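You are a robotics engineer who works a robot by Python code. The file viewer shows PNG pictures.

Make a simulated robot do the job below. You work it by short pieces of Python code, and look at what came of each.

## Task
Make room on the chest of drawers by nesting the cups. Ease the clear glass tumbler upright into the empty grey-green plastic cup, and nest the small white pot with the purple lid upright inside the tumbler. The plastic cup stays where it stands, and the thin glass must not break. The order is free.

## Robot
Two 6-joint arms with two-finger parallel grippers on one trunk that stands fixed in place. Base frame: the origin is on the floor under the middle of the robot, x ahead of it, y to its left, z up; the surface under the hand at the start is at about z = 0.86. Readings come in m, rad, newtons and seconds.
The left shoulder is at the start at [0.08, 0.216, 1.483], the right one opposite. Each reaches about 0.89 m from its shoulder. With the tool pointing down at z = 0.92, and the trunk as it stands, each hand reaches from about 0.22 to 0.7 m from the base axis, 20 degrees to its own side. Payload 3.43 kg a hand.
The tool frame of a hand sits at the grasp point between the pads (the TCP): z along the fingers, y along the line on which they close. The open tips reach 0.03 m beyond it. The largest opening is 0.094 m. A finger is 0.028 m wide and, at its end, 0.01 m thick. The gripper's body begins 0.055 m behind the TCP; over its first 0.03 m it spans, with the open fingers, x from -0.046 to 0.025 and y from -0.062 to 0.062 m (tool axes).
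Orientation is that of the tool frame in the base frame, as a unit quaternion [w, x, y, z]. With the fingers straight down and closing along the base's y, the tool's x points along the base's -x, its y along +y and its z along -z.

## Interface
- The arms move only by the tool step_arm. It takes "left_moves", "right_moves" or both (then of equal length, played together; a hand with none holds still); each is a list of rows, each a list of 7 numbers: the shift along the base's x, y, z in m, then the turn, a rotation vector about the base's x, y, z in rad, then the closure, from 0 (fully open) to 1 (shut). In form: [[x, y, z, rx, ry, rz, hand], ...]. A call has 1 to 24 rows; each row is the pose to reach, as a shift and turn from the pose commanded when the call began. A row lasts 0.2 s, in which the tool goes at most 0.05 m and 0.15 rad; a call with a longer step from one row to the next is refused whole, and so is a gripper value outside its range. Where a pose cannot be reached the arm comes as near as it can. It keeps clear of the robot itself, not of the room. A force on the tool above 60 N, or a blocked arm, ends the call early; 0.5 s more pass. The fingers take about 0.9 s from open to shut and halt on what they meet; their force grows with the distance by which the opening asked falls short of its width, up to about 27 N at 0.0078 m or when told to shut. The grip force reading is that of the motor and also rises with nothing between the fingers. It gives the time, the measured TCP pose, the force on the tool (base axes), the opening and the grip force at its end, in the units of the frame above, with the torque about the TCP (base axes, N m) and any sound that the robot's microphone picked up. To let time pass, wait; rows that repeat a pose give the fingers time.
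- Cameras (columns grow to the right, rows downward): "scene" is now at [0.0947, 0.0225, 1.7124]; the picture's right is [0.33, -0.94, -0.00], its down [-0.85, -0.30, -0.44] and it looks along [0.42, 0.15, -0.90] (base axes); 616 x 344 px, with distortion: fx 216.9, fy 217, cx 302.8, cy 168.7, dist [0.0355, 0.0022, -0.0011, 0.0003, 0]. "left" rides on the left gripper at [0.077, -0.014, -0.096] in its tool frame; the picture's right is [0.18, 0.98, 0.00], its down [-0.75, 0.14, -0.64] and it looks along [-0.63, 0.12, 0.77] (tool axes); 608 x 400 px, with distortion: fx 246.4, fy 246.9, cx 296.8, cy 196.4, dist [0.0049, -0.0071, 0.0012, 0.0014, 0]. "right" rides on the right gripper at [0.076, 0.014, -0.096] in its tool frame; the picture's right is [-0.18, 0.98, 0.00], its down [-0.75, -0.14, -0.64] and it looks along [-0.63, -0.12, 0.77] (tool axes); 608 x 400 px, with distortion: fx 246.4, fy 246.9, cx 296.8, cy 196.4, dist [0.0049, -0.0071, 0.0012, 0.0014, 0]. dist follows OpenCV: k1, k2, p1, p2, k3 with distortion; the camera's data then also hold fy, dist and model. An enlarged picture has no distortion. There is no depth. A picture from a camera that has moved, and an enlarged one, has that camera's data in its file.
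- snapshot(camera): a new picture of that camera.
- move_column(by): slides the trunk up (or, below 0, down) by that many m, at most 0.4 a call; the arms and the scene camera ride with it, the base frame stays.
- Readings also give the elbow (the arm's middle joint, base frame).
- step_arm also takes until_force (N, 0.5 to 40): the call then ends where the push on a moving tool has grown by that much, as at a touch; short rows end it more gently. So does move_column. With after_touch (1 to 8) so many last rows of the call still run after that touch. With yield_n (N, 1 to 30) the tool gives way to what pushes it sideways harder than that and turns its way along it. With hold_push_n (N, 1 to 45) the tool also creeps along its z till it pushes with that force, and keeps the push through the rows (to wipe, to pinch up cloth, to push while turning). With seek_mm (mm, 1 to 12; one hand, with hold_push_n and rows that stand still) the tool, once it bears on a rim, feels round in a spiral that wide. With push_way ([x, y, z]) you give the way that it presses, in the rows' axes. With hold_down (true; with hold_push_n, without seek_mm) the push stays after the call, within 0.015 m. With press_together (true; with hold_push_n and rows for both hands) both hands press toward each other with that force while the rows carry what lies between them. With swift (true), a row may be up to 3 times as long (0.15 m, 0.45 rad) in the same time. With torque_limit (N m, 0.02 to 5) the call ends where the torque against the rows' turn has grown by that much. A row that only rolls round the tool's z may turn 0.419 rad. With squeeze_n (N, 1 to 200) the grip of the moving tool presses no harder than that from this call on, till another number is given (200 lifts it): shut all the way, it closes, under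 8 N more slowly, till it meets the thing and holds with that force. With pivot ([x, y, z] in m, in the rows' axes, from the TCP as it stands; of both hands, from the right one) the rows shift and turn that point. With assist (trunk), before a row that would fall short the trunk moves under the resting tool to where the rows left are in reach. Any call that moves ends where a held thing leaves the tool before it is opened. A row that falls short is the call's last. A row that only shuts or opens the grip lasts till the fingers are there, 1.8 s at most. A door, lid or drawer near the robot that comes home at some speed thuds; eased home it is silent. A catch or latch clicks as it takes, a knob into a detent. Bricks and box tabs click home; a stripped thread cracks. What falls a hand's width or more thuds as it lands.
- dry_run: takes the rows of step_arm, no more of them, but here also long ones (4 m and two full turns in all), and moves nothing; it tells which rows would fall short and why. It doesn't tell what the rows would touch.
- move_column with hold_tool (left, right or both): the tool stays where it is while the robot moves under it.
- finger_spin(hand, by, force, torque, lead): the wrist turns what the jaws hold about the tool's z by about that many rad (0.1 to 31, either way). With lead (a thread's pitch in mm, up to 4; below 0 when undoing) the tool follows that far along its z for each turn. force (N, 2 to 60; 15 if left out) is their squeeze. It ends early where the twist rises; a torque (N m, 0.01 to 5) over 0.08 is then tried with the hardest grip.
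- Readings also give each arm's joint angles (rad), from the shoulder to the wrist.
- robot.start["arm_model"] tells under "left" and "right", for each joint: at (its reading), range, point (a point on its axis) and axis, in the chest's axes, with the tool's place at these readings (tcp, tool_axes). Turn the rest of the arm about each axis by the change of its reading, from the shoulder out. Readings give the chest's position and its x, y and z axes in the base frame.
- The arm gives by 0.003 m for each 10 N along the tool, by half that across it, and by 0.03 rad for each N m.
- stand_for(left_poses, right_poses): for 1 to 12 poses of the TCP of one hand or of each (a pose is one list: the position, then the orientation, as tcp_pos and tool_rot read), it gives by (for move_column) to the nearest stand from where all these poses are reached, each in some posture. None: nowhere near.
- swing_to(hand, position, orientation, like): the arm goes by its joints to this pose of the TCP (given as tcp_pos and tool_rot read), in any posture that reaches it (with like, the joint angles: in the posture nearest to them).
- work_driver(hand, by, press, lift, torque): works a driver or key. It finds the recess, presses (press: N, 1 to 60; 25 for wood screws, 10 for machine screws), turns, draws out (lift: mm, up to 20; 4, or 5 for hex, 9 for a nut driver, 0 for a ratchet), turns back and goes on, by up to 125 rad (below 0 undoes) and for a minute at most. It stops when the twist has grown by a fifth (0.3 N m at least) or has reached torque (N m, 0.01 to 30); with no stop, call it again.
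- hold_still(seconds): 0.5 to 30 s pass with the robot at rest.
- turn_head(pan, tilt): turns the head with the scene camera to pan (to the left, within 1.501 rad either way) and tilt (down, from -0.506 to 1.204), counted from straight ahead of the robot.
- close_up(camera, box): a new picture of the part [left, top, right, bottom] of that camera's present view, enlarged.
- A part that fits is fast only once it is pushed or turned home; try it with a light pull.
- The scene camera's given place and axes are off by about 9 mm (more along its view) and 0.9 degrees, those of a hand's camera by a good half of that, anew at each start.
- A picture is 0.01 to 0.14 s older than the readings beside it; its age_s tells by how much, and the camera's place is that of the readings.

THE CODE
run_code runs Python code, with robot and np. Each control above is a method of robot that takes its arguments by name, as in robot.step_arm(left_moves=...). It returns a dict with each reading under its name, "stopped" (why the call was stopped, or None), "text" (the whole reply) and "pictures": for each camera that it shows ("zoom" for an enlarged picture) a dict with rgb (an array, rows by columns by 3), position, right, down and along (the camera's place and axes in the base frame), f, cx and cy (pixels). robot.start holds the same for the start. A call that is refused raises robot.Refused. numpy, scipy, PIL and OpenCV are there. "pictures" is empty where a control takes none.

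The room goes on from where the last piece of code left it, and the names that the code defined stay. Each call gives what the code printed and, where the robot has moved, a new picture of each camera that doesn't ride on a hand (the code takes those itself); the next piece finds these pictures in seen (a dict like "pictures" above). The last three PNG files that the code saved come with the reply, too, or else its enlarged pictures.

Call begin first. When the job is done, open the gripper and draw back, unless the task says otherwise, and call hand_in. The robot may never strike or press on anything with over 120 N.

Request:
begin()

```text
The code runs in /workdir/runs/start0.
time_s: 0.0
left_tcp_pos: [0.6824, 0.215, 1.1705]
left_tool_rot: [0.0, 0.0, 1.0, 0.0]
left_contact_force: [-0.3, 0.3, 0.1]
left_torque: [-0.01, -0.03, -0.01]
left_grip_width: 0.0938
left_grip_force: 0.2
left_joint angles: [0.0, 0.86, 0.0, 1.15, 0.0, -2.011, 0.002]
left_elbow: [0.3789, 0.2168, 1.274]
right_tcp_pos: [0.6827, -0.2158, 1.1628]
right_tool_rot: [0.0, 0.001, 1.0, 0.0]
right_contact_force: [-0.5, -0.7, 0.2]
right_torque: [-0.01, 0.01, 0.03]
right_grip_width: 0.0939
right_grip_force: 0.0
right_joint angles: [0.0, 0.853, 0.0, 1.138, 0.0, -1.991, 0.0]
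right_elbow: [0.3756, -0.2167, 1.2693]
trunk travel left (down, up): [-0.814, 0.026]
chest position: [0.0003, -0.0005, 1.482]
chest axes: [[1.0, 0.0, -0.0004], [0.0, 1.0, 0.0], [0.0004, 0.0, 1.0]]
head pan, tilt: [0.337, 1.112]
at 0 s; pictures: scene
```

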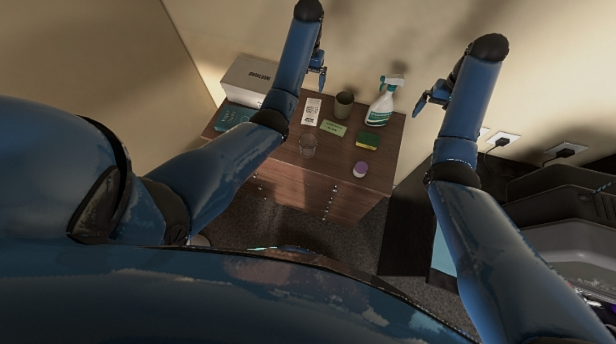

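```python
from PIL import Image
import cv2
def save(p,name):
    Image.fromarray(p['rgb']).save(name)
r=robot.close_up(camera='scene',box=[270,70,420,200])
print(r['text'])
save(r['pictures']['zoom'],'z.png')
for c in ['left','right']:
    r=robot.snapshot(camera=c)
    save(r['pictures'][c],c+'.png')
    print({k:v for k,v in r['pictures'][c].items() if k!='rgb'})
print(robot.start['arm_model'])
print({k:v for k,v in robot.start['pictures']['scene'].items() if k!='rgb'})
```

```text
2.69 times; it has an f, cx and cy of its own
{'position': array([0.6063, 0.2009, 1.2652]), 'right': array([-1.849e-01,  9.828e-01,  1.000e-04]), 'down': array([0.7542, 0.1418, 0.6413]), 'along': array([ 0.6302,  0.1186, -0.7673]), 'f': 246.4, 'cx': 296.8, 'cy': 196.4, 'fy': 246.9, 'dist': array([ 0.0049, -0.0071,  0.0012,  0.0014,  0.    ]), 'model': 'radial', 'age_s': 0.106}
{'position': array([ 0.6059, -0.2011,  1.2592]), 'right': array([1.844e-01, 9.829e-01, 1.000e-04]), 'down': array([ 0.7543, -0.1416,  0.641 ]), 'along': array([ 0.6301, -0.1182, -0.7674]), 'f': 246.4, 'cx': 296.8, 'cy': 196.4, 'fy': 246.9, 'dist': array([ 0.0049, -0.0071,  0.0012,  0.0014,  0.    ]), 'model': 'radial', 'age_s': 0.114}
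{'left': {'at': [0.0, 0.86045, 0.0, 1.14982, 0.00052, -2.0101, 0.00157], 'range': [[-1.8675, 1.8675], [-1.15192, 2.16421], [0.0, 0.0], [0.03491, 2.56563], [-2.86234, 2.86234], [-2.00713, 2.00713], [-3.00197, 3.00197]], 'point': [[0.0794, 0.2156, 0.1021], [0.0795, 0.2156, 0.0002], [0.1619, 0.2156, -0.0706], [0.3785, 0.2156, -0.208], [0.4862, 0.2156, -0.1982], [0.6816, 0.2156, -0.1063], [0.6816, 0.2156, -0.1763]], 'axis': [[-0.0004, 0.0, 1.0], [0.0, -1.0, 0.0], [0.0, 0.0, 0.0], [0.0, -1.0, 0.0], [-0.9049, 0.0, -0.4257], [-0.0002, -1.0, 0.0005], [-0.0005, 0.0005, 1.0]], 'slides': [False, False, False, False, False, False, False], 'tcp': [0.6817, 0.2155, -0.3113], 'tool_axes': [[-1.0, -0.0013, -0.0005], [-0.0013, 1.0, -0.0005], [0.0005, -0.0005, -1.0]]}, 'right': {'at': [0.0, 0.85277, 0.0, 1.13795, 0.0, -1.99072, 0.00017], 'range': [[-1.8675, 1.8675], [-1.15192, 2.16421], [0.0, 0.0], [0.03491, 2.56563], [-2.86234, 2.86234], [-2.00713, 2.00713], [-3.00197, 3.00197]], 'point': [[0.0794, -0.2156, 0.1021], [0.0795, -0.2156, 0.0002], [0.1614, -0.2156, -0.0713], [0.3768, -0.2156, -0.2102], [0.4847, -0.2156, -0.2026], [0.6819, -0.2156, -0.1145], [0.6819, -0.2156, -0.1845]], 'axis': [[0.0004, 0.0, -1.0], [0.0, -1.0, 0.0], [0.0, 0.0, 0.0], [0.0, -1.0, 0.0], [0.913, 0.0, 0.4079], [0.0, -1.0, 0.0], [0.0003, 0.0, -1.0]], 'slides': [False, False, False, False, False, False, False], 'tcp': [0.6819, -0.2156, -0.3195], 'tool_axes': [[-1.0, 0.0001, -0.0003], [0.0001, 1.0, 0.0], [0.0003, 0.0, -1.0]]}}
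{'position': array([0.0947, 0.0225, 1.7124]), 'right': array([ 3.298e-01, -9.441e-01, -1.000e-04]), 'down': array([-0.8464, -0.2956, -0.443 ]), 'along': array([ 0.4182,  0.1462, -0.8965]), 'f': 216.9, 'cx': 302.8, 'cy': 168.7, 'fy': 217.0, 'dist': array([ 0.0355,  0.0022, -0.0011,  0.0003,  0.    ]), 'model': 'radial', 'age_s': 0.087}
at 0 s; pictures: z.png, left.png, right.png
```

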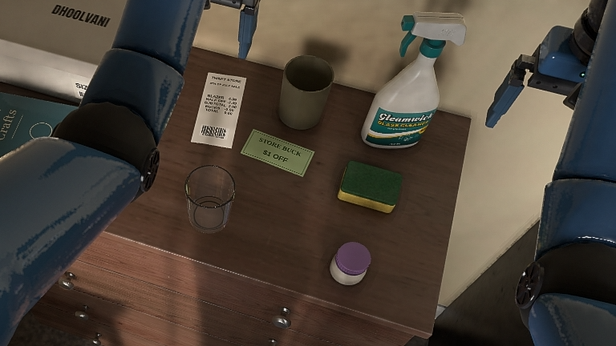

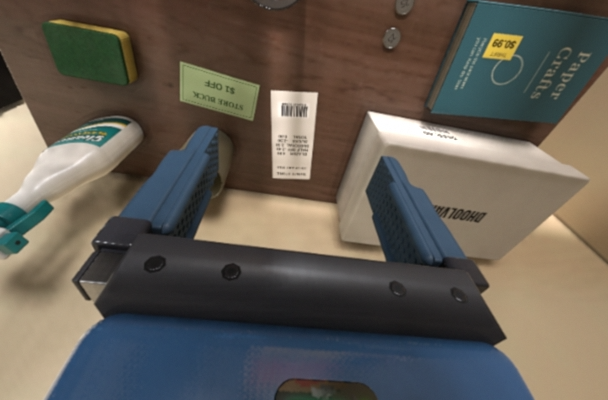

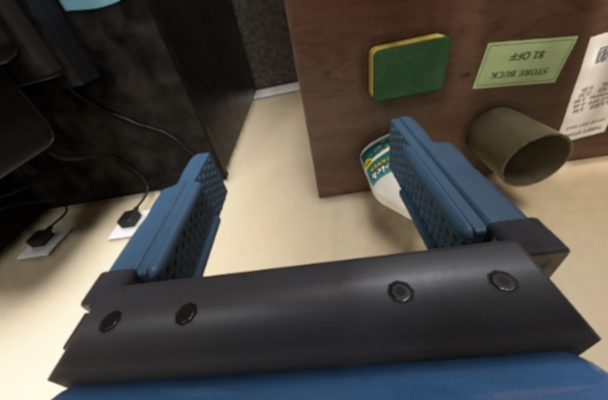

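```python
from scipy.spatial.transform import Rotation as Rot
def ray(p,u,v):
    f=p['f'];fy=p.get('fy',f)
    K=np.array([[f,0,p['cx']],[0,fy,p['cy']],[0,0,1.]])
    d=p.get('dist')
    if d is not None:
        x,y=cv2.undistortPoints(np.array([[[u,v]]],float),K,np.array(d,float))[0,0]
    else:
        x,y=(u-p['cx'])/f,(v-p['cy'])/fy
    w=np.array(p['right'])*x+np.array(p['down'])*y+np.array(p['along'])
    return np.array(p['position']),w/np.linalg.norm(w)
def hit(p,u,v,z):
    o,w=ray(p,u,v); return o+w*(z-o[2])/w[2]
def proj(p,P):
    P=np.atleast_2d(P)-np.array(p['position'])
    c=np.stack([P@p['right'],P@p['down'],P@p['along']],1)
    f=p['f'];fy=p.get('fy',f)
    K=np.array([[f,0,p['cx']],[0,fy,p['cy']],[0,0,1.]])
    d=p.get('dist'); d=np.zeros(5) if d is None else np.array(d,float)
    return cv2.projectPoints(c,np.zeros(3),np.zeros(3),K,d)[0][:,0]
def tri(obs):
    A=np.zeros((3,3));b=np.zeros(3)
    for p,u,v in obs:
        o,w=ray(p,u,v);M=np.eye(3)-np.outer(w,w);A+=M;b+=M@o
    X=np.linalg.solve(A,b)
    return X,[np.round(proj(p,X)[0]-[u,v],1) for p,u,v in obs]
Z0=robot.close_up(camera='scene',box=[270,70,420,200])['pictures']['zoom']
L0=robot.snapshot(camera='left')['pictures']['left']
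R0=robot.snapshot(camera='right')['pictures']['right']
print({k:v for k,v in Z0.items() if k!='rgb'},Z0['rgb'].shape)
for n,(u,v) in dict(glass_base=(209,214),cup_base=(302,110),pot_base=(348,270),spray=(392,130),sponge=(368,192),fr_corner=(432,333),br_corner=(471,117),front=(100,232)).items():
    print(n,hit(Z0,u,v,0.86).round(3))
print(tri([(Z0,241,152),(L0,258,85),(R0,578,36)]))
print(tri([(Z0,299,177),(L0,180,62),(R0,487,43)]))
print(tri([(Z0,309,72),(R0,538,160)]))
```

```text
{'position': array([0.0947, 0.0225, 1.7124]), 'right': array([ 3.298e-01, -9.441e-01, -1.000e-04]), 'down': array([-0.8464, -0.2956, -0.443 ]), 'along': array([ 0.4182,  0.1462, -0.8965]), 'f': 583.0, 'cx': 196.2, 'cy': 262.4, 'age_s': 0.087} (346, 616, 3)
glass_base [0.586 0.171 0.86 ]
cup_base [0.858 0.079 0.86 ]
pot_base [ 0.56  -0.075  0.86 ]
spray [ 0.867 -0.089  0.86 ]
sponge [ 0.719 -0.075  0.86 ]
fr_corner [ 0.498 -0.221  0.86 ]
br_corner [ 0.946 -0.222  0.86 ]
front [0.493 0.332 0.86 ]
(array([0.72197511, 0.16068837, 0.86945476]), [array([-1.8, -1. ]), array([-1.5, -2.8]), array([-1.8,  2.7])])
(array([0.71229857, 0.04702916, 0.86024085]), [array([-0.2, -1.3]), array([ 0.1, -3.7]), array([-1.3,  2.6])])
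(array([0.83452114, 0.08102736, 0.97796287]), [array([-0.1,  0.4]), array([0.3, 0.6])])
at 0 s; pictures: 005_zoom.png
```

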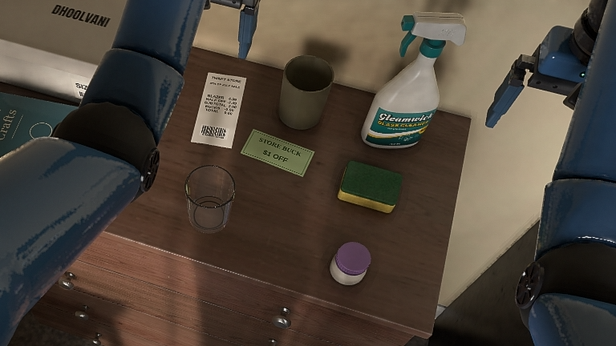

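```python
def zoom(cam,u,v,w,name=None):
    W,H=(616,344) if cam=='scene' else (608,400)
    h=w*H/W
    l=min(max(u-w/2,0),W-w);t=min(max(v-h/2,0),H-h)
    p=robot.close_up(camera=cam,box=[int(l),int(t),int(l+w),int(t+h)])['pictures']['zoom']
    if name: save(p,name)
    return p
Zg=zoom('scene',308,145,80,'zg.png')
Zc=zoom('scene',344,104,80,'zc.png')
Zp=zoom('scene',360,169,80,'zp.png')
for p in (Zg,Zc,Zp): print(p['f'],p['cx'],p['cy'],p['rgb'].shape)
```

```text
1671.7 268.0 359.2 (346, 616, 3)
1679.7 -9.1 674.2 (346, 616, 3)
1673.7 -130.7 174.7 (346, 616, 3)
at 0 s; pictures: zg.png, zc.png, zp.png
```

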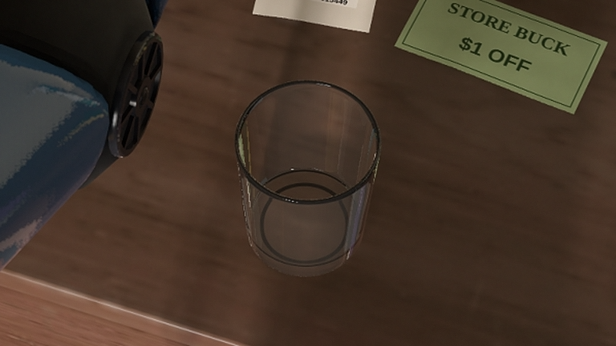

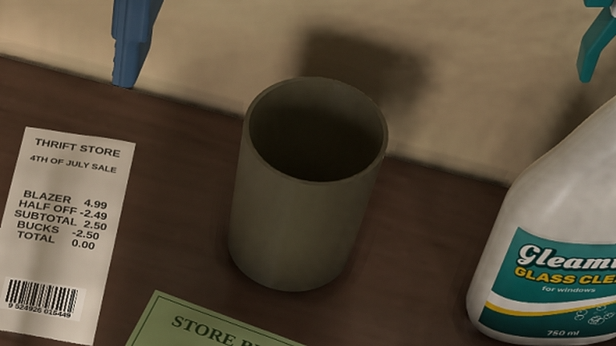

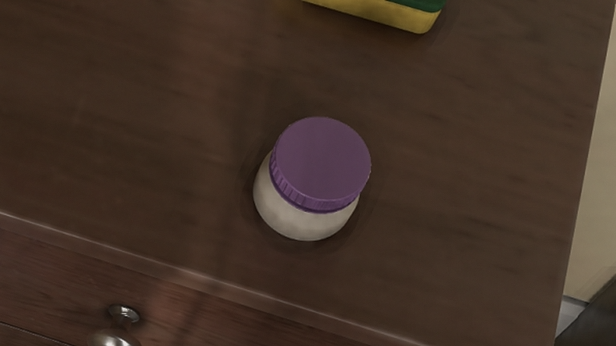

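```python
state={}
def upd(r):
    for k,v in r.items():
        if k.startswith('left') or k.startswith('right') or k.startswith('chest') or k=='time_s': state[k]=v
    return r
upd(robot.start)
print([k for k in robot.start.keys()])
def q2R(q): return Rot.from_quat([q[1],q[2],q[3],q[0]])
def R2q(R):
    x,y,z,w=R.as_quat(); return [float(w),float(x),float(y),float(z)]
DOWN=q2R([0,0,1,0])
cmd={'left':[np.array(state['left_tcp_pos']),q2R(state['left_tool_rot']),0.0],'right':[np.array(state['right_tcp_pos']),q2R(state['right_tool_rot']),0.0]}
n=6
rowsL=[[-0.21*(i+1)/n,-0.02*(i+1)/n,-0.07*(i+1)/n,0,0,0,0] for i in range(n)]
rowsR=[[-0.23*(i+1)/n,0.12*(i+1)/n,-0.07*(i+1)/n,0,0,0,0] for i in range(n)]
print(robot.dry_run(left_moves=rowsL,right_moves=rowsR)['text'])
```

```text
['stopped', 'text', 'time_s', 'left_tcp_pos', 'left_tool_rot', 'left_contact_force', 'left_torque', 'left_grip_width', 'left_grip_force', 'left_joint angles', 'left_elbow', 'right_tcp_pos', 'right_tool_rot', 'right_contact_force', 'right_torque', 'right_grip_width', 'right_grip_force', 'right_joint angles', 'right_elbow', 'trunk travel left (down, up)', 'chest position', 'chest axes', 'head pan, tilt', 'pictures', 'arm_model']
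left hand would fall short: row 1, 2, 3, 4, 5, 6 (row 1: joint 5 at its end (1 is at the shoulder); short by 0.036 m and 0.0 rad; no clear posture reaches the last pose from here; it does with the tool turned by [0.0, -0.262, 0.0] rad about the base axes; with assist the robot looks for a place from which the rows are in reach)
right hand would fall short: row 1, 2, 3, 4, 5, 6 (row 1: joint 5 at its end (1 is at the shoulder); short by 0.034 m and 0.0 rad; no clear posture reaches the last pose from here; it does with the tool turned by [0.192, -0.192, 0.0] rad about the base axes; with assist the robot looks for a place from which the rows are in reach)
at 0 s; pictures: scene
```

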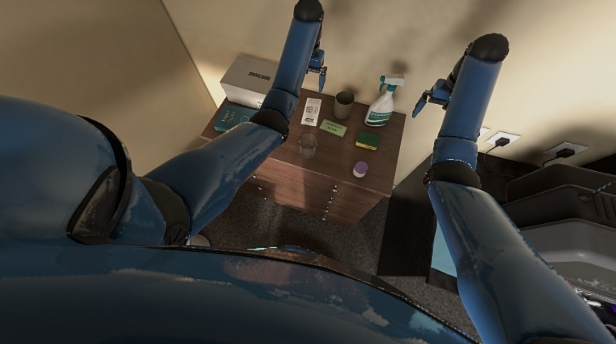

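```python
from scipy.optimize import least_squares
AM=robot.start['arm_model']
def chest():
    return np.array(state['chest position']),np.array(state['chest axes']).T
def fk(h,q,cz=None,pts=False):
    m=AM[h];R=np.eye(3);t=np.zeros(3);P=[]
    for i in range(7):
        p=np.array(m['point'][i]);P.append(R@p+t)
        a=np.array(m['axis'][i])
        if np.linalg.norm(a)<.5: continue
        Ri=Rot.from_rotvec(a/np.linalg.norm(a)*(q[i]-m['at'][i])).as_matrix()
        t=R@(p-Ri@p)+t;R=R@Ri
    c=np.array(state['chest position'],float).copy()
    if cz is not None:c[2]=cz
    pos=R@np.array(m['tcp'])+t+c
    Rt=R@np.array(m['tool_axes']).T
    if pts: return pos,Rt,np.array(P)+c
    return pos,Rt
IDX=[0,1,3,4,5,6]
def ik(h,pos,R,q0=None,cz=None):
    m=AM[h]
    if q0 is None:q0=state[h+'_joint angles']
    rg=np.array(m['range'])[IDX]
    x0=np.clip(np.array(q0)[IDX],rg[:,0]+1e-3,rg[:,1]-1e-3)
    Rm=R.as_matrix()
    def full(x):
        q=np.zeros(7);q[IDX]=x;return q
    def f(x):
        p,Rt=fk(h,full(x),cz)
        return np.r_[p-pos,0.3*Rot.from_matrix(Rt@Rm.T).as_rotvec()]
    s=least_squares(f,x0,bounds=(rg[:,0],rg[:,1]),xtol=1e-6,ftol=1e-8)
    return full(s.x),np.linalg.norm(s.fun)
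def pose(yaw=0,tilt=0,roll=0):
    # tilt: fingers lean forward (toward heading yaw) from straight down; roll about tool z
    return Rot.from_euler('z',np.radians(yaw))*Rot.from_euler('y',-np.radians(tilt))*DOWN*Rot.from_euler('z',np.radians(roll))
print(fk('left',state['left_joint angles']))
np.set_printoptions(precision=4,suppress=True,linewidth=160)
for name,h,P,R in [('viewL','left',[0.47,0.2,1.08],pose(0,20)),('viewR','right',[0.45,-0.1,1.05],pose(0,20)),
  ('glass','left',[0.586,0.171,0.94],pose(0,0)),('glassup','left',[0.586,0.171,1.05],pose(0,0)),('pot','right',[0.56,-0.075,0.9],pose(0,0)),('pot','left',[0.56,-0.075,0.9],pose(0,0)),
  ('cup','left',[0.835,0.08,0.98],pose(-10,0)),('cup30','left',[0.835,0.08,0.98],pose(-10,30)),('cup45','left',[0.835,0.08,0.98],pose(-10,45)),('cup60','left',[0.835,0.08,0.98],pose(-10,60)),('cup90','left',[0.835,0.08,0.98],pose(-10,90))]:
    for cz in (1.482,1.35,1.25):
        q,e=ik(h,np.array(P),R,cz=cz); print(name,h,cz,q.round(2),round(e,4),fk(h,q,cz,True)[2][3].round(2))
```

```text
(array([0.6816939 , 0.2150965 , 1.17048363]), array([[-9.99998843e-01, -1.95136344e-03, -6.69941633e-04],
       [-1.95109466e-03,  9.99999066e-01, -2.93756721e-05],
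       [ 6.69348155e-04, -2.74183444e-05, -1.00000003e+00]]))
viewL left 1.482 [-0.05  0.01  0.    2.18 -0.02 -1.84  0.04] 0.0 [0.12 0.21 1.12]
viewL left 1.35 [-0.05  0.12  0.    2.37 -0.02 -2.01  0.03] 0.0549 [0.16 0.21 1.  ]
viewL left 1.25 [-0.05  0.2   0.    2.45 -0.02 -2.01  0.03] 0.1208 [0.19 0.21 0.9 ]
viewR right 1.482 [-0.37 -0.03  0.    2.11 -0.13 -1.76  0.33] 0.0 [ 0.1  -0.21  1.12]
viewR right 1.35 [-0.37  0.1   0.    2.33 -0.14 -2.01  0.27] 0.038 [ 0.15 -0.19  0.99]
viewR right 1.25 [-0.37  0.17  0.    2.42 -0.17 -2.01  0.24] 0.104 [ 0.17 -0.18  0.9 ]
glass left 1.482 [-0.09  0.44  0.    1.16  0.   -1.61  0.09] 0.0 [0.27 0.2  1.17]
glass left 1.35 [-0.09  0.49  0.    1.5   0.   -2.    0.09] 0.0 [0.28 0.2  1.05]
glass left 1.25 [-0.09  0.57  0.    1.55  0.   -2.01  0.09] 0.0643 [0.31 0.2  0.97]
glassup left 1.482 [-0.09  0.47  0.    1.46  0.   -1.94  0.09] 0.0 [0.28 0.2  1.18]
glassup left 1.35 [-0.09  0.58  0.    1.56  0.   -2.01  0.09] 0.0707 [0.31 0.2  1.07]
glassup left 1.25 [-0.09  0.74  0.    1.5   0.   -2.01  0.09] 0.1313 [0.35 0.19 1.01]
pot right 1.482 [-0.29  0.44  0.    1.04  0.   -1.48  0.29] 0.0 [ 0.26 -0.16  1.17]
pot right 1.35 [-0.29  0.44  0.    1.46  0.   -1.9   0.29] 0.0 [ 0.26 -0.16  1.04]
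pot right 1.25 [-0.29  0.51  0.    1.58  0.   -2.01  0.29] 0.0416 [ 0.28 -0.16  0.95]
pot left 1.482 [-0.54  0.73  0.    0.53  0.   -1.26  0.54] 0.0 [0.31 0.08 1.24]
pot left 1.35 [-0.54  0.63  0.    1.14  0.   -1.77  0.54] 0.0 [0.29 0.09 1.08]
pot left 1.25 [-0.54  0.7   0.    1.32  0.   -2.01  0.54] 0.0075 [0.3  0.08 1.  ]
cup left 1.482 [-0.18  1.08  0.    0.22  0.   -1.1   0.  ] 0.1187 [0.41 0.16 1.34]
cup left 1.35 [-0.18  1.25  0.    0.22  0.   -1.31  0.  ] 0.0843 [0.43 0.15 1.27]
cup left 1.25 [-0.18  1.38  0.    0.22  0.   -1.47  0.  ] 0.0712 [0.44 0.15 1.22]
cup30 left 1.482 [-0.18  1.    0.    0.22 -0.   -0.64  0.  ] 0.0524 [0.4  0.16 1.32]
cup30 left 1.35 [-0.18  1.18  0.    0.22 -0.   -0.87  0.  ] 0.0072 [0.42 0.15 1.25]
cup30 left 1.25 [-0.18  1.15  0.    0.61 -0.   -1.23  0.  ] 0.0 [0.42 0.15 1.14]
cup45 left 1.482 [-0.18  0.94  0.    0.22 -0.01 -0.36  0.01] 0.033 [0.39 0.16 1.3 ]
cup45 left 1.35 [-0.18  0.88  0.    0.73 -0.   -0.83  0.  ] 0.0 [0.38 0.16 1.15]
cup45 left 1.25 [-0.18  0.91  0.    0.98 -0.   -1.11  0.  ] 0.0 [0.38 0.16 1.06]
cup60 left 1.482 [-0.18  0.87  0.    0.22 -0.05 -0.05  0.05] 0.0283 [0.38 0.16 1.28]
cup60 left 1.35 [-0.18  0.74  0.    0.88 -0.01 -0.56  0.01] 0.0 [0.35 0.17 1.11]
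cup60 left 1.25 [-0.18  0.76  0.    1.14 -0.   -0.86  0.  ] 0.0 [0.35 0.17 1.01]
cup90 left 1.482 [-0.18  0.76  0.    0.22  0.01  0.52 -0.  ] 0.0641 [0.35 0.17 1.24]
cup90 left 1.35 [-0.18  0.72  0.    0.58  0.01  0.28 -0.01] 0.0 [0.34 0.17 1.1 ]
cup90 left 1.25 [-0.18  0.63  0.    1.07 -0.03 -0.12  0.03] 0.0 [0.32 0.17 0.98]
at 0 s; pictures: none, as the robot has not moved
```

```python
grip={'left':0.0,'right':0.0}
def cur(h): return np.array(state[h+'_tcp_pos'],float),q2R(state[h+'_tool_rot'])
def brief(r,hands=('left','right')):
    s='t=%.1f stopped=%s'%(r['time_s'],r['stopped'])
    for h in hands:
        s+='\n %s p=%s q=%s F=%s T=%s w=%s gf=%s'%(h,r[h+'_tcp_pos'],r[h+'_tool_rot'],r[h+'_contact_force'],r[h+'_torque'],r[h+'_grip_width'],r[h+'_grip_force'])
    known=('time_s','left_','right_','trunk travel','chest ','head pan')
    ex=[l for l in r['text'].split('\n') if l.strip() and not l.startswith(known)]
    if ex: s+='\n TEXT: '+' | '.join(ex)
    print(s)
def mkrows(h,P,R,n,g=None,smooth=True):
    p0,R0=cur(h)
    dp=np.zeros(3) if P is None else np.array(P)-p0
    rv=np.zeros(3) if R is None else (R*R0.inv()).as_rotvec()
    g=grip[h] if g is None else g
    rows=[]
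    for i in range(n):
        s=(i+1)/n
        if smooth and n>=4: s=0.5*s+0.5*(0.5-0.5*np.cos(np.pi*s))
        rows.append([*map(float,dp*s),*map(float,rv*s),float(g)])
    return rows
def go(L=None,R=None,step=0.03,rstep=0.09,dry=False,quiet=False,**kw):
    T={h:t for h,t in (('left',L),('right',R)) if t is not None}
    while True:
        n=1
        for h,(P,Rr) in T.items():
            p0,R0=cur(h)
            if P is not None: n=max(n,int(np.ceil(np.linalg.norm(np.array(P)-p0)/step)))
            if Rr is not None: n=max(n,int(np.ceil((Rr*R0.inv()).magnitude()/rstep)))
        rows={h+'_moves':mkrows(h,P,Rr,n) for h,(P,Rr) in T.items()}
        if dry:
            k=int(np.ceil(n/24))
            print(robot.dry_run(**{a:b[::-1][::k][::-1] for a,b in rows.items()})['text']);return
        r=upd(robot.step_arm(**{a:b[:24] for a,b in rows.items()},**kw))
        if n<=24 or r['stopped'] or 'short' in r['text']: break
    if not quiet or r['stopped']: brief(r,tuple(T))
    return r
def snap(cam,name=None):
    p=robot.snapshot(camera=cam)['pictures'][cam]
    if name: save(p,name)
    return p
go(L=([0.66,0.215,1.15],pose(0,20)),R=([0.66,-0.215,1.15],pose(0,20)),dry=True)
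go(L=([0.66,0.215,1.15],pose(0,20)),R=([0.66,-0.215,1.15],pose(0,20)))
go(L=([0.48,0.2,1.06],pose(0,20)),R=([0.45,-0.13,1.03],pose(0,20)),dry=True)
```

```text
every row is in reach
t=1.2 stopped=None
 left p=[0.6601, 0.2159, 1.1504] q=[0.174, -0.001, 0.985, 0.0] F=[0.8, 0.5, 0.6] T=[0.01, -0.03, 0.01] w=0.0938 gf=0.1
 right p=[0.6584, -0.2149, 1.1521] q=[0.174, 0.001, 0.985, -0.001] F=[0.6, 0.7, 0.5] T=[0.0, 0.01, 0.03] w=0.0939 gf=0.1
 TEXT: left joints allow a turn about the tool's z of: [2.967, -2.967] | right joints allow a turn about the tool's z of: [2.967, -2.967]
every row is in reach
at 1 s; pictures: scene
```

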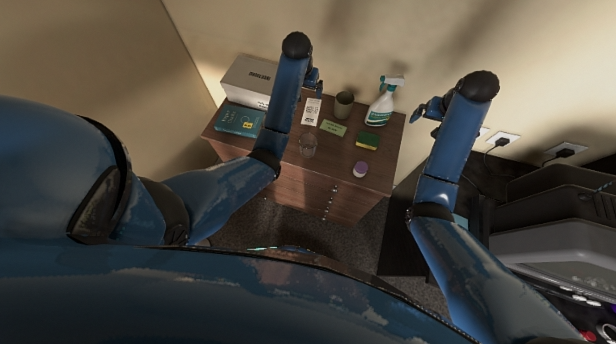

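```python
go(L=([0.48,0.2,1.06],pose(0,20)),R=([0.45,-0.13,1.03],pose(0,20)))
L1=snap('left','left.png');R1=snap('right','right.png')
```

```text
t=3.5 stopped=None
 left p=[0.4786, 0.1994, 1.06] q=[0.174, -0.001, 0.985, 0.001] F=[0.0, 0.2, 0.3] T=[-0.02, -0.01, -0.03] w=0.0938 gf=0.1
 right p=[0.4512, -0.1298, 1.0279] q=[0.173, -0.003, 0.985, -0.001] F=[0.4, -0.2, -0.3] T=[-0.04, 0.02, 0.0] w=0.0939 gf=0.1
 TEXT: left joints allow a turn about the tool's z of: [2.967, -2.967] | right joints allow a turn about the tool's z of: [2.618, -3.142]
at 3 s; pictures: scene, left.png, right.png
```

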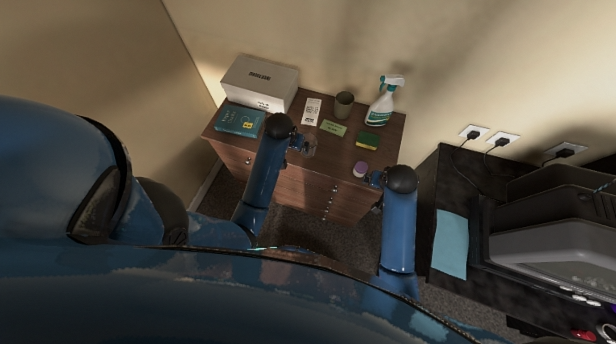

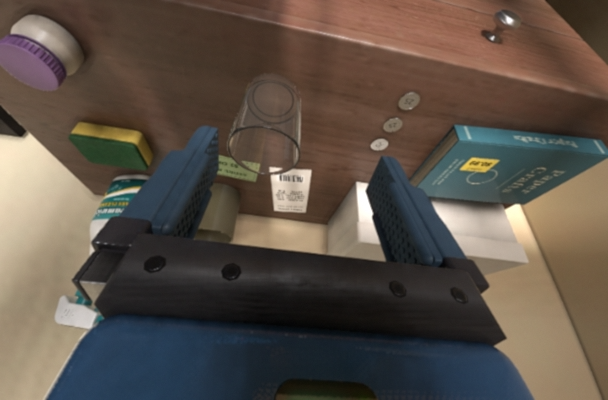

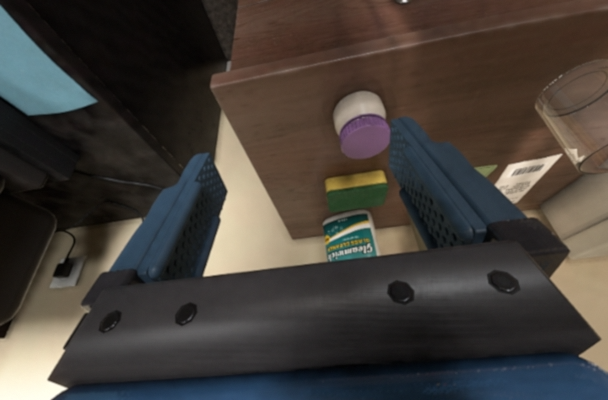

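```python
Lg1=zoom('left',266,124,190,'a.png')
Rp1=zoom('right',362,124,130,'b.png')
Lp1=zoom('left',45,55,150,'c.png')
```

```text
at 3 s; pictures: a.png, b.png, c.png
```

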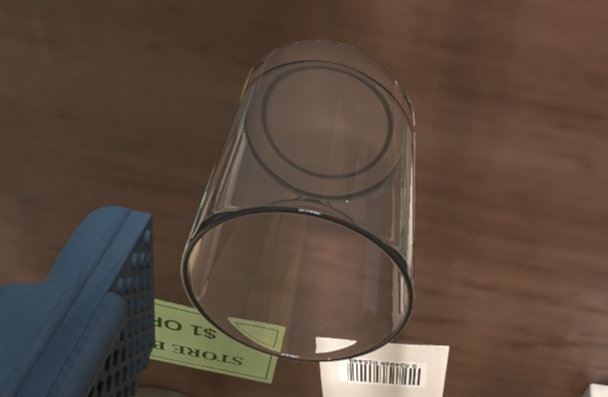

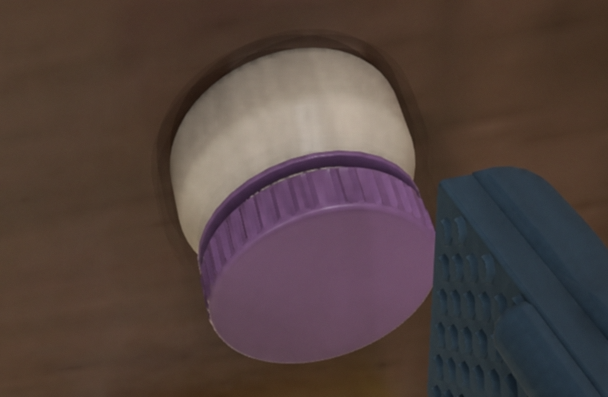

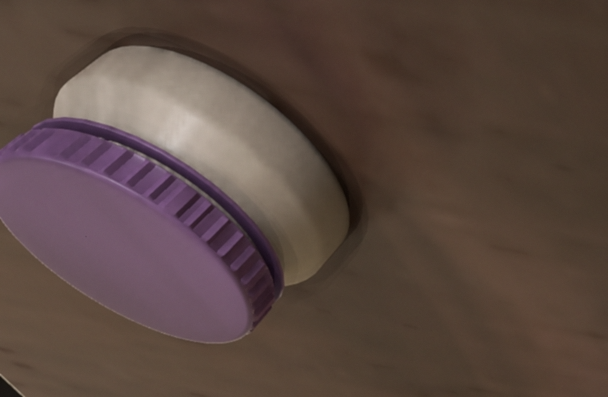

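```python
def circ(c,r,n=180,R=None):
    a=np.linspace(0,2*np.pi,n,endpoint=False)
    P=np.stack([r*np.cos(a),r*np.sin(a),0*a],1)
    if R is not None:P=R.apply(P)
    return P+np.array(c)
def cres(p,pts,c,r,R=None):
    C=proj(p,circ(c,r,360,R));out=[]
    for q in pts:
        d=np.linalg.norm(C-q,axis=1);i=d.argmin()
        t=C[(i+1)%360]-C[i-1];t/=np.linalg.norm(t)
        out.append((q[0]-C[i,0])*t[1]-(q[1]-C[i,1])*t[0])
    return np.array(out)
def fitc(obs,x0,fix={}):
    free=[i for i in range(4) if i not in fix]
    def full(x):
        y=np.array(x0,float);y[free]=x
        for k,v in fix.items():y[k]=v
        return y
    def f(x):
        y=full(x);return np.concatenate([cres(p,np.array(pts,float),y[:3],y[3]) for p,pts in obs])
    s=least_squares(f,np.array(x0,float)[free],x_scale=0.01,diff_step=1e-4)
    return full(s.x),np.sqrt(np.mean(s.fun**2))
def overlay(p,circles,name,sc=2):
    im=cv2.resize(p['rgb'],None,fx=sc,fy=sc,interpolation=cv2.INTER_CUBIC).copy()
    for k,c in enumerate(circles):
        R=c[4] if len(c)>4 else None
        for q in proj(p,circ(c[:3],c[3],90,R)):
            cv2.circle(im,(int(round((q[0]+.5)*sc-.5)),int(round((q[1]+.5)*sc-.5))),1,[(255,0,0),(0,255,0),(0,255,255),(255,255,0),(255,0,255)][k%5],-1)
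    Image.fromarray(im).save(name)
def big(p,name,sc=2,gain=1.0):
    Image.fromarray(np.clip(cv2.resize(p['rgb'],None,fx=sc,fy=sc,interpolation=cv2.INTER_CUBIC)*gain,0,255).astype(np.uint8)).save(name)
big(Lg1,'a.png',2,1.4);big(Zg,'b.png',2,1.6);big(Zc,'c.png',2,1.8)
```

```text
at 3 s; pictures: a.png, b.png, c.png
```

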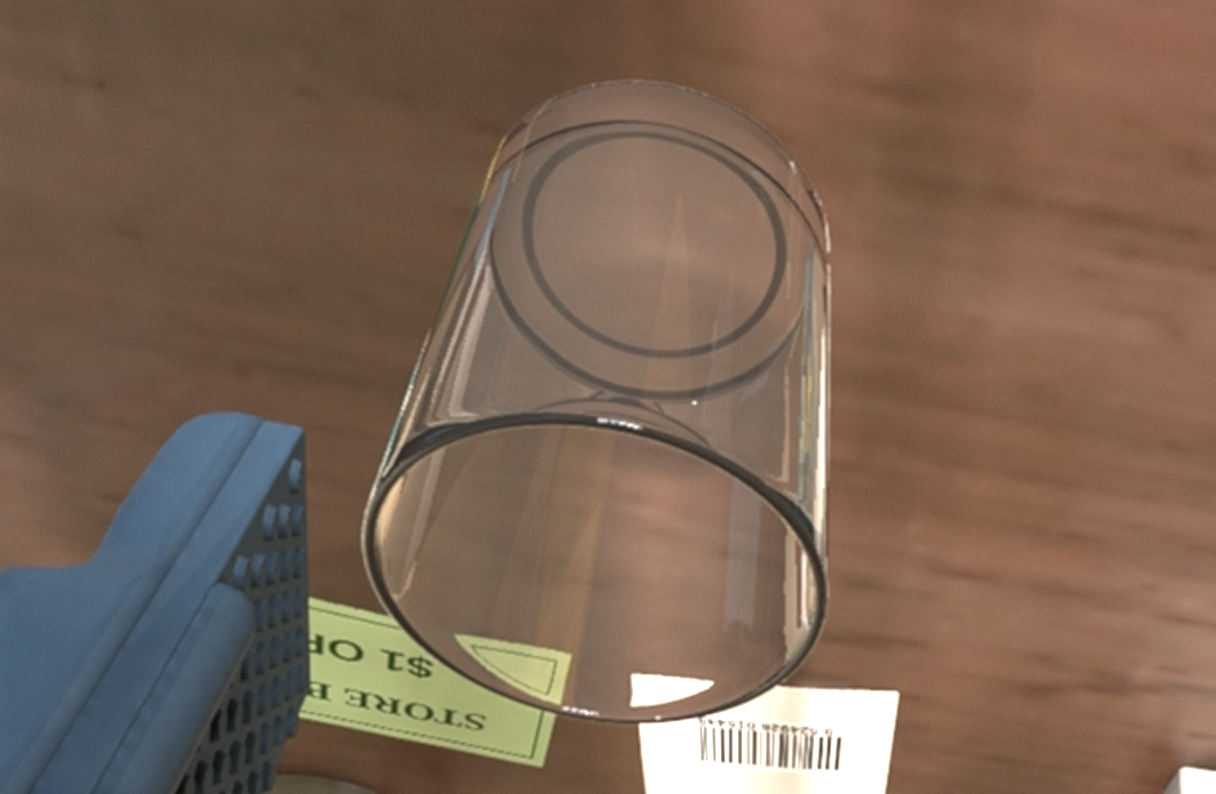

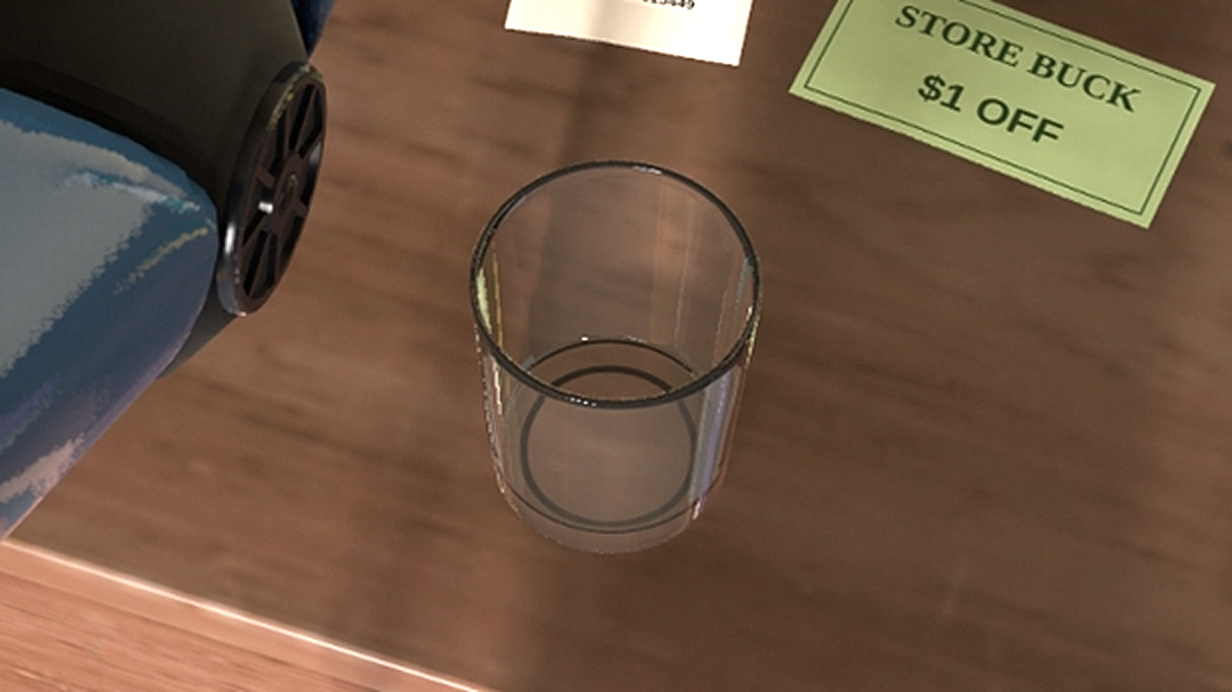

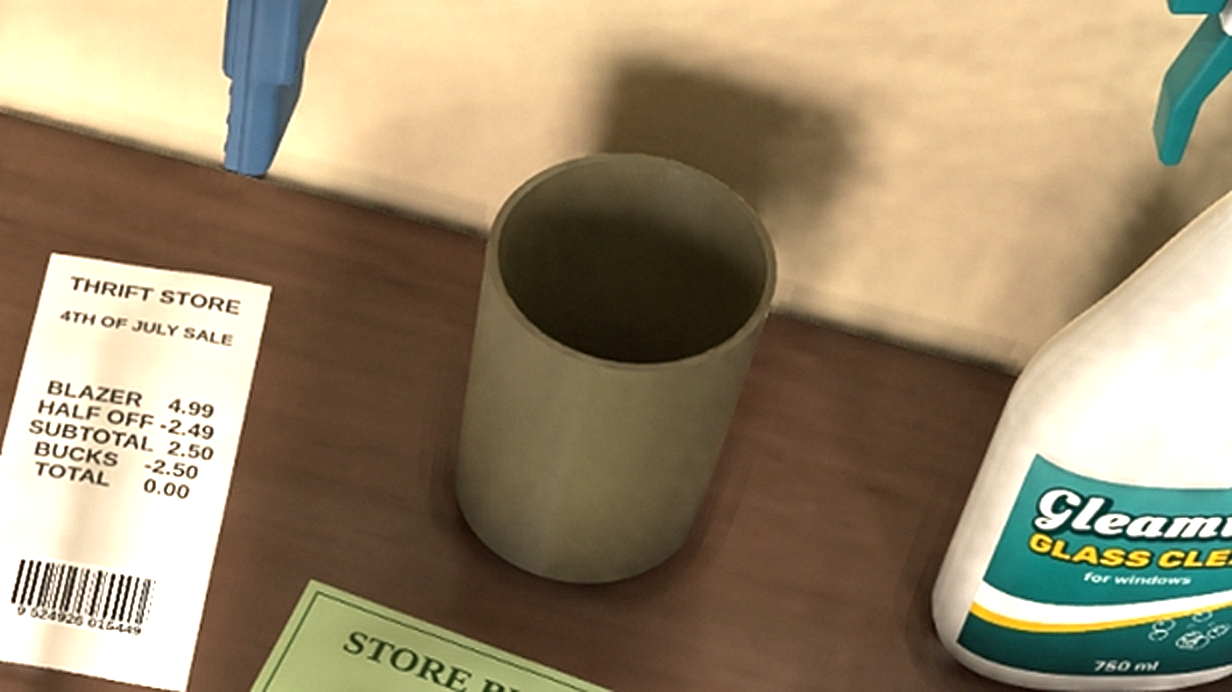

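```python
h2=lambda L:(np.array(L,float)+.5)/2-.5
gl_rim_L=h2([(361,540),(380,598),(450,671),(540,711),(630,724),(720,711),(790,675),(829,590),(812,520),(740,458),(660,425),(560,412),(460,423),(385,473)])
gl_rim_S=h2([(470,280),(490,218),(540,177),(615,160),(690,179),(740,220),(763,285),(745,350),(690,395),(620,409),(540,392),(488,345)])
print('rim both',fitc([(Lg1,gl_rim_L),(Zg,gl_rim_S)],[0.586,0.171,0.95,0.04]))
ring_L=h2([(527,215),(560,155),(640,134),(720,157),(782,245),(750,322),(670,354),(570,315)])
ring_S=h2([(523,445),(550,387),(612,369),(670,390),(695,445),(670,502),(608,525),(548,503)])
print('ring both',fitc([(Lg1,ring_L),(Zg,ring_S)],[0.586,0.171,0.86,0.025]))
fl_L=h2([(500,168),(560,133),(630,121),(700,135),(770,178),(815,230),(500,280),(560,358),(660,395),(740,382),(790,335)])
print('floor L, z .875',fitc([(Lg1,fl_L)],[0.586,0.171,0.875,0.03],{2:0.875}))
for z in (0.94,0.95,0.96):
    print(z,fitc([(Lg1,gl_rim_L)],[0.586,0.171,0.95,0.04],{2:z}),fitc([(Zg,gl_rim_S)],[0.586,0.171,0.95,0.04],{2:z}))
print('ring',fitc([(Lg1,ring_L)],[0.586,0.171,0.86,0.025],{2:0.86}),fitc([(Zg,ring_S)],[0.586,0.171,0.86,0.025],{2:0.86}))
cup_rim_S=h2([(487,245),(510,195),(560,163),(625,153),(700,172),(755,215),(776,270),(755,328),(700,362),(635,371),(560,350),(505,302)])
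cup_in_S=h2([(497,248),(520,198),(565,169),(625,159),(697,178),(748,219),(767,270),(748,321),(697,354),(635,363),(563,343),(513,298)])
cup_base_S=h2([(457,495),(475,535),(520,569),(585,584),(640,574),(683,545)])
for z in (0.96,0.97,0.98):
    print('cup',z,fitc([(Zc,cup_rim_S)],[0.835,0.08,0.97,0.044],{2:z}),fitc([(Zc,cup_in_S)],[0.835,0.08,0.97,0.044],{2:z}))
print('cupbase',fitc([(Zc,cup_base_S)],[0.835,0.08,0.86,0.04],{2:0.86}))
pot_top_R=[(209,310),(225,340),(290,362),(360,345),(410,315),(434,255),(410,217),(350,205),(280,225),(225,270)]
pot_top_S=[(276,155),(290,128),(322,117),(355,130),(371,163),(358,188),(325,199),(290,185)]
pot_top_L=[(10,212),(60,270),(130,318),(210,343),(248,330),(235,280),(180,222),(100,175),(30,155)]
print('pot',fitc([(Rp1,pot_top_R),(Zp,pot_top_S),(Lp1,pot_top_L)],[0.56,-0.075,0.91,0.026]))
print('pot',fitc([(Rp1,pot_top_R),(Lp1,pot_top_L)],[0.56,-0.075,0.91,0.026]))
```

```text
rim both (array([0.5854, 0.1737, 0.9485, 0.0402]), np.float64(4.0424847122121745))
ring both (array([0.5885, 0.1737, 0.8575, 0.0262]), np.float64(3.084809828748618))
floor L, z .875 (array([0.5795, 0.1751, 0.875 , 0.0315]), np.float64(2.289756858318961))
0.94 (array([0.5968, 0.1746, 0.94  , 0.0423]), np.float64(1.2068561584522322)) (array([0.5887, 0.1719, 0.94  , 0.0408]), np.float64(0.5349544499610345))
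0.95 (array([0.5845, 0.1752, 0.95  , 0.04  ]), np.float64(1.2068561585067599)) (array([0.5823, 0.1699, 0.95  , 0.0402]), np.float64(0.5349544499610125))
0.96 (array([0.5723, 0.1757, 0.96  , 0.0377]), np.float64(1.206856158429955)) (array([0.5759, 0.168 , 0.96  , 0.0397]), np.float64(0.534954449961018))
ring (array([0.5875, 0.1747, 0.86  , 0.026 ]), np.float64(0.7412922633436269)) (array([0.5847, 0.1711, 0.86  , 0.0263]), np.float64(0.9027674352307329))
cup 0.96 (array([0.8505, 0.082 , 0.96  , 0.0428]), np.float64(0.4738489630570732)) (array([0.8506, 0.082 , 0.96  , 0.0399]), np.float64(0.39044641213554415))
cup 0.97 (array([0.8404, 0.0812, 0.97  , 0.0422]), np.float64(0.47384896305701646)) (array([0.8406, 0.0812, 0.97  , 0.0394]), np.float64(0.39044641213551945))
cup 0.98 (array([0.8304, 0.0804, 0.98  , 0.0417]), np.float64(0.47384896311811764)) (array([0.8305, 0.0804, 0.98  , 0.0389]), np.float64(0.3904464121355089))
cupbase (array([0.8502, 0.082 , 0.86  , 0.0397]), np.float64(0.20969356088334132))
pot (array([ 0.5617, -0.0664,  0.9097,  0.0256]), np.float64(6.591065862066763))
pot (array([ 0.562 , -0.0655,  0.9097,  0.0255]), np.float64(3.876971700773645))
at 3 s; pictures: none, as the robot has not moved
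```

```python
VL=[L0,L1];VR=[R0,R1]
go(L=([0.62,0.14,1.07],pose(-10,10)),dry=True)
go(L=([0.62,0.14,1.07],pose(-10,10)))
VL.append(snap('left','a.png'))
def zoomat(cam,pic,P,w,name=None):
    u,v=proj(pic,P)[0];return zoom(cam,u,v,w,name)
Lg2=zoomat('left',VL[-1],[0.586,0.174,0.92],260,'b.png')
go(L=([0.74,0.10,1.12],pose(-10,35)),dry=True)
```

```text
every row is in reach
t=5.2 stopped=None
 left p=[0.6196, 0.1405, 1.0715] q=[0.088, 0.088, 0.992, -0.007] F=[-0.9, 0.0, -0.2] T=[0.01, -0.01, -0.01] w=0.0938 gf=0.1
 TEXT: left joints allow a turn about the tool's z of: [2.967, -2.967]
every row is in reach
at 5 s; pictures: scene, a.png, b.png
```

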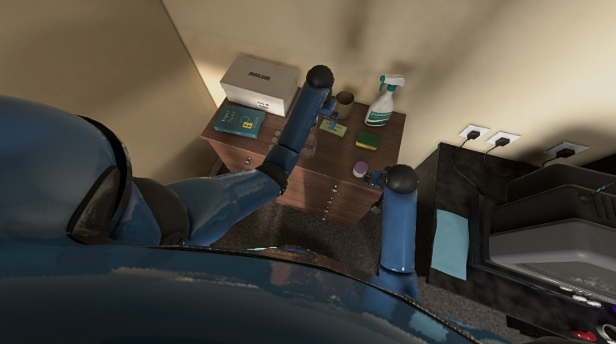

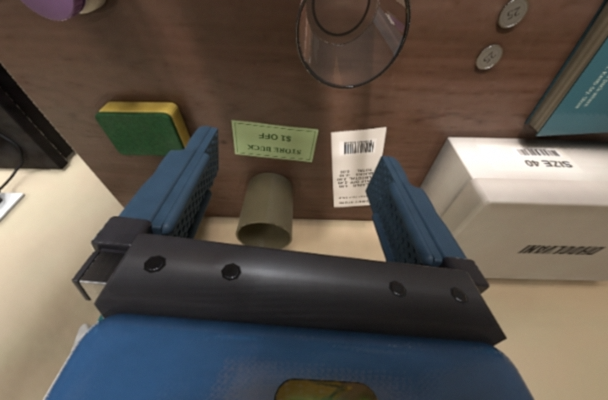

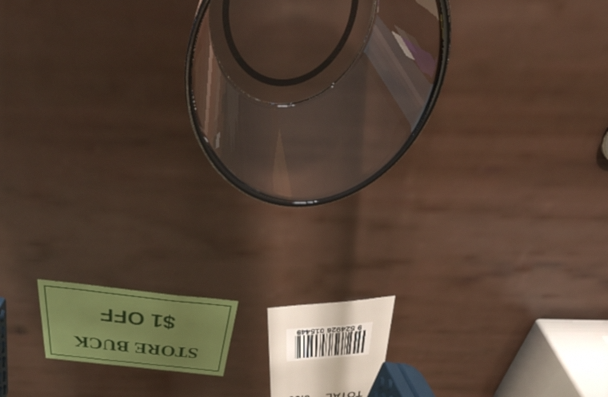

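```python
Lc2=zoomat('left',VL[-1],[0.85,0.08,0.91],150,'c.png')
go(L=([0.75,0.10,1.10],pose(-10,30)))
VL.append(snap('left','a.png'))
Lc3=zoomat('left',VL[-1],[0.85,0.08,0.92],200,'b.png')
```

```text
t=6.8 stopped=None
 left p=[0.7517, 0.1007, 1.0989] q=[0.255, 0.084, 0.963, -0.026] F=[0.0, 0.1, 0.1] T=[-0.01, -0.02, 0.04] w=0.0938 gf=0.0
 TEXT: left joints allow a turn about the tool's z of: [2.967, -2.967]
at 7 s; pictures: scene, c.png, a.png, b.png
```

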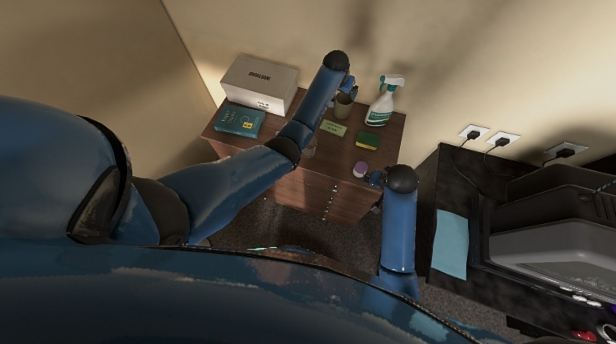

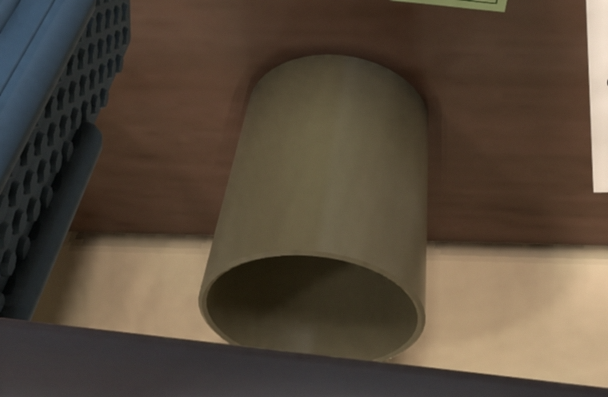

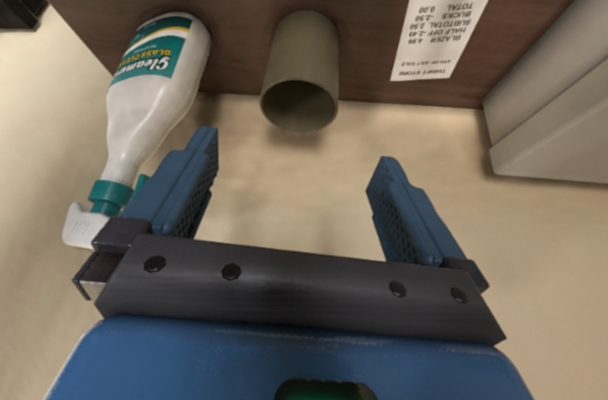

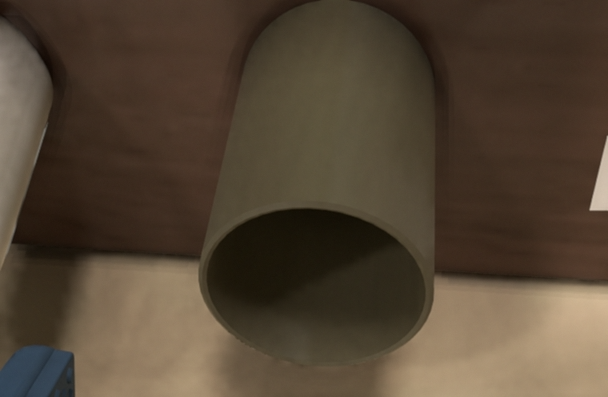

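```python
CAM={'left':(np.array([0.077,-0.014,-0.096]),np.array([[0.18,0.98,0],[-0.75,0.14,-0.64],[-0.63,0.12,0.77]])),
     'right':(np.array([0.076,0.014,-0.096]),np.array([[-0.18,0.98,0],[-0.75,-0.14,-0.64],[-0.63,-0.12,0.77]]))}
def viewpose(h,target,R,dist,v=95):
    t,A=CAM[h];d=A[2]+A[1]*(v-196)/247;d/=np.linalg.norm(d)
    return np.array(target)-R.apply(d)*dist-R.apply(t)
plansL=[];plansR=[]
for yaw,tilt,roll in [(-10,15,70),(-10,20,140),(-10,15,0),(-10,15,-70),(-10,20,-140)]:
    R=pose(yaw,tilt,roll);P=viewpose('left',[0.73,0.14,0.86],R,0.31)
    q,e=ik('left',P,R);print(P,q,round(e,4));plansL.append((P,R))
for yaw,tilt,roll in [(25,20,0),(25,20,70),(25,20,-70),(25,25,-140),(25,25,140)]:
    R=pose(yaw,tilt,roll);P=viewpose('right',[0.72,0.10,0.86],R,0.31)
    q,e=ik('right',P,R);print(P,q,round(e,4));plansR.append((P,R))
```

```text
[0.6729 0.1635 1.0502] [-0.0792  0.5671  0.      1.2843  0.0246 -1.5911 -1.3132] 0.0
[0.6738 0.1631 1.0505] [-0.0768  0.5158  0.      1.3552  0.0334 -1.5238 -2.5368] 0.0
[0.6637 0.1477 1.0485] [-0.1103  0.5427  0.      1.3206  0.0167 -1.6023 -0.0615] 0.0
[0.6749 0.1335 1.0521] [-0.1339  0.5841  0.      1.2611  0.0106 -1.5839  1.1826] 0.0
[0.675  0.1426 1.0522] [-0.1155  0.5262  0.      1.3432  0.0202 -1.5213  2.387 ] 0.0
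[0.6424 0.0682 1.0416] [-0.472   0.6188  0.      1.1506 -0.0122 -1.4209  0.0355] 0.0
[0.6494 0.0857 1.0466] [-0.4937  0.6703  0.      1.075  -0.0197 -1.397   1.2792] 0.0
[0.6562 0.0546 1.0441] [-0.4396  0.6414  0.      1.1184 -0.001  -1.4111 -1.2184] 0.0
[0.6578 0.0559 1.0449] [-0.4406  0.59    0.      1.1896 -0.0017 -1.3435 -2.4391] 0.0
[0.6529 0.0771 1.0471] [-0.4787  0.6077  0.      1.1656 -0.0182 -1.3376  2.4863] 0.0
at 7 s; pictures: none, as the robot has not moved
```

```python
CAL=[]
GV=[]
def inview(pic,P,m=20):
    u,v=proj(pic,P)[0]
    return ((np.array(P)-pic['position'])@pic['along']>0) and m<u<608-m and m<v<200
for i,(P,R) in enumerate(plansL):
    r=go(L=(P+[0,0,0.01],R),rstep=0.13,quiet=True)
    if r['stopped']:break
    upd(robot.hold_still(seconds=0.5))
    s=snap('left');VL.append(s)
    z=zoomat('left',s,[0.75,0.14,0.86],260)
    CAL.append(('left',z,s))
    if inview(s,[0.586,0.174,0.92]): GV.append(('left',zoomat('left',s,[0.586,0.174,0.92],260)))
ims=[c[2]['rgb'] for c in CAL]+[CAL[2][1]['rgb'][:400,:608]]
ims=[cv2.resize(i,(608,400)) for i in ims]
Image.fromarray(np.vstack([np.hstack(ims[:2]),np.hstack(ims[2:4]),np.hstack(ims[4:])])).save('a.png')
print(len(GV),state['time_s'])
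```

```text
Traceback (most recent call last):
  File "code14", line 8, in <module>
    r=go(L=(P+[0,0,0.01],R),rstep=0.13,quiet=True)
  File "code6", line 35, in go
    r=upd(robot.step_arm(**{a:b[:24] for a,b in rows.items()},**kw))
          ~~~~~~~~~~~~~~^^^^^^^^^^^^^^^^^^^^^^^^^^^^^^^^^^^^^^^^^^^
Refused: row 5 steps farther than a row can; nothing moved
at 7 s; pictures: scene
```

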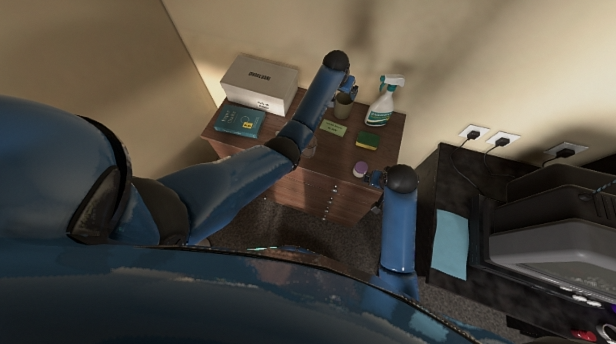

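```python
for i,(P,R) in enumerate(plansL):
    r=go(L=(P+[0,0,0.01],R),rstep=0.11,quiet=True)
    if r['stopped']:break
    upd(robot.hold_still(seconds=0.5))
    s=snap('left');VL.append(s)
    z=zoomat('left',s,[0.75,0.14,0.86],260)
    CAL.append(('left',z,s))
    if inview(s,[0.586,0.174,0.92]): GV.append(('left',zoomat('left',s,[0.586,0.174,0.92],260)))
ims=[c[2]['rgb'] for c in CAL]+[CAL[2][1]['rgb'][:400,:608]]
ims=[cv2.resize(i,(608,400)) for i in ims]
Image.fromarray(np.vstack([np.hstack(ims[:2]),np.hstack(ims[2:4]),np.hstack(ims[4:])])).save('a.png')
print(len(GV),state['time_s'])
```

```text
3 25.3
at 25 s; pictures: scene, a.png
```

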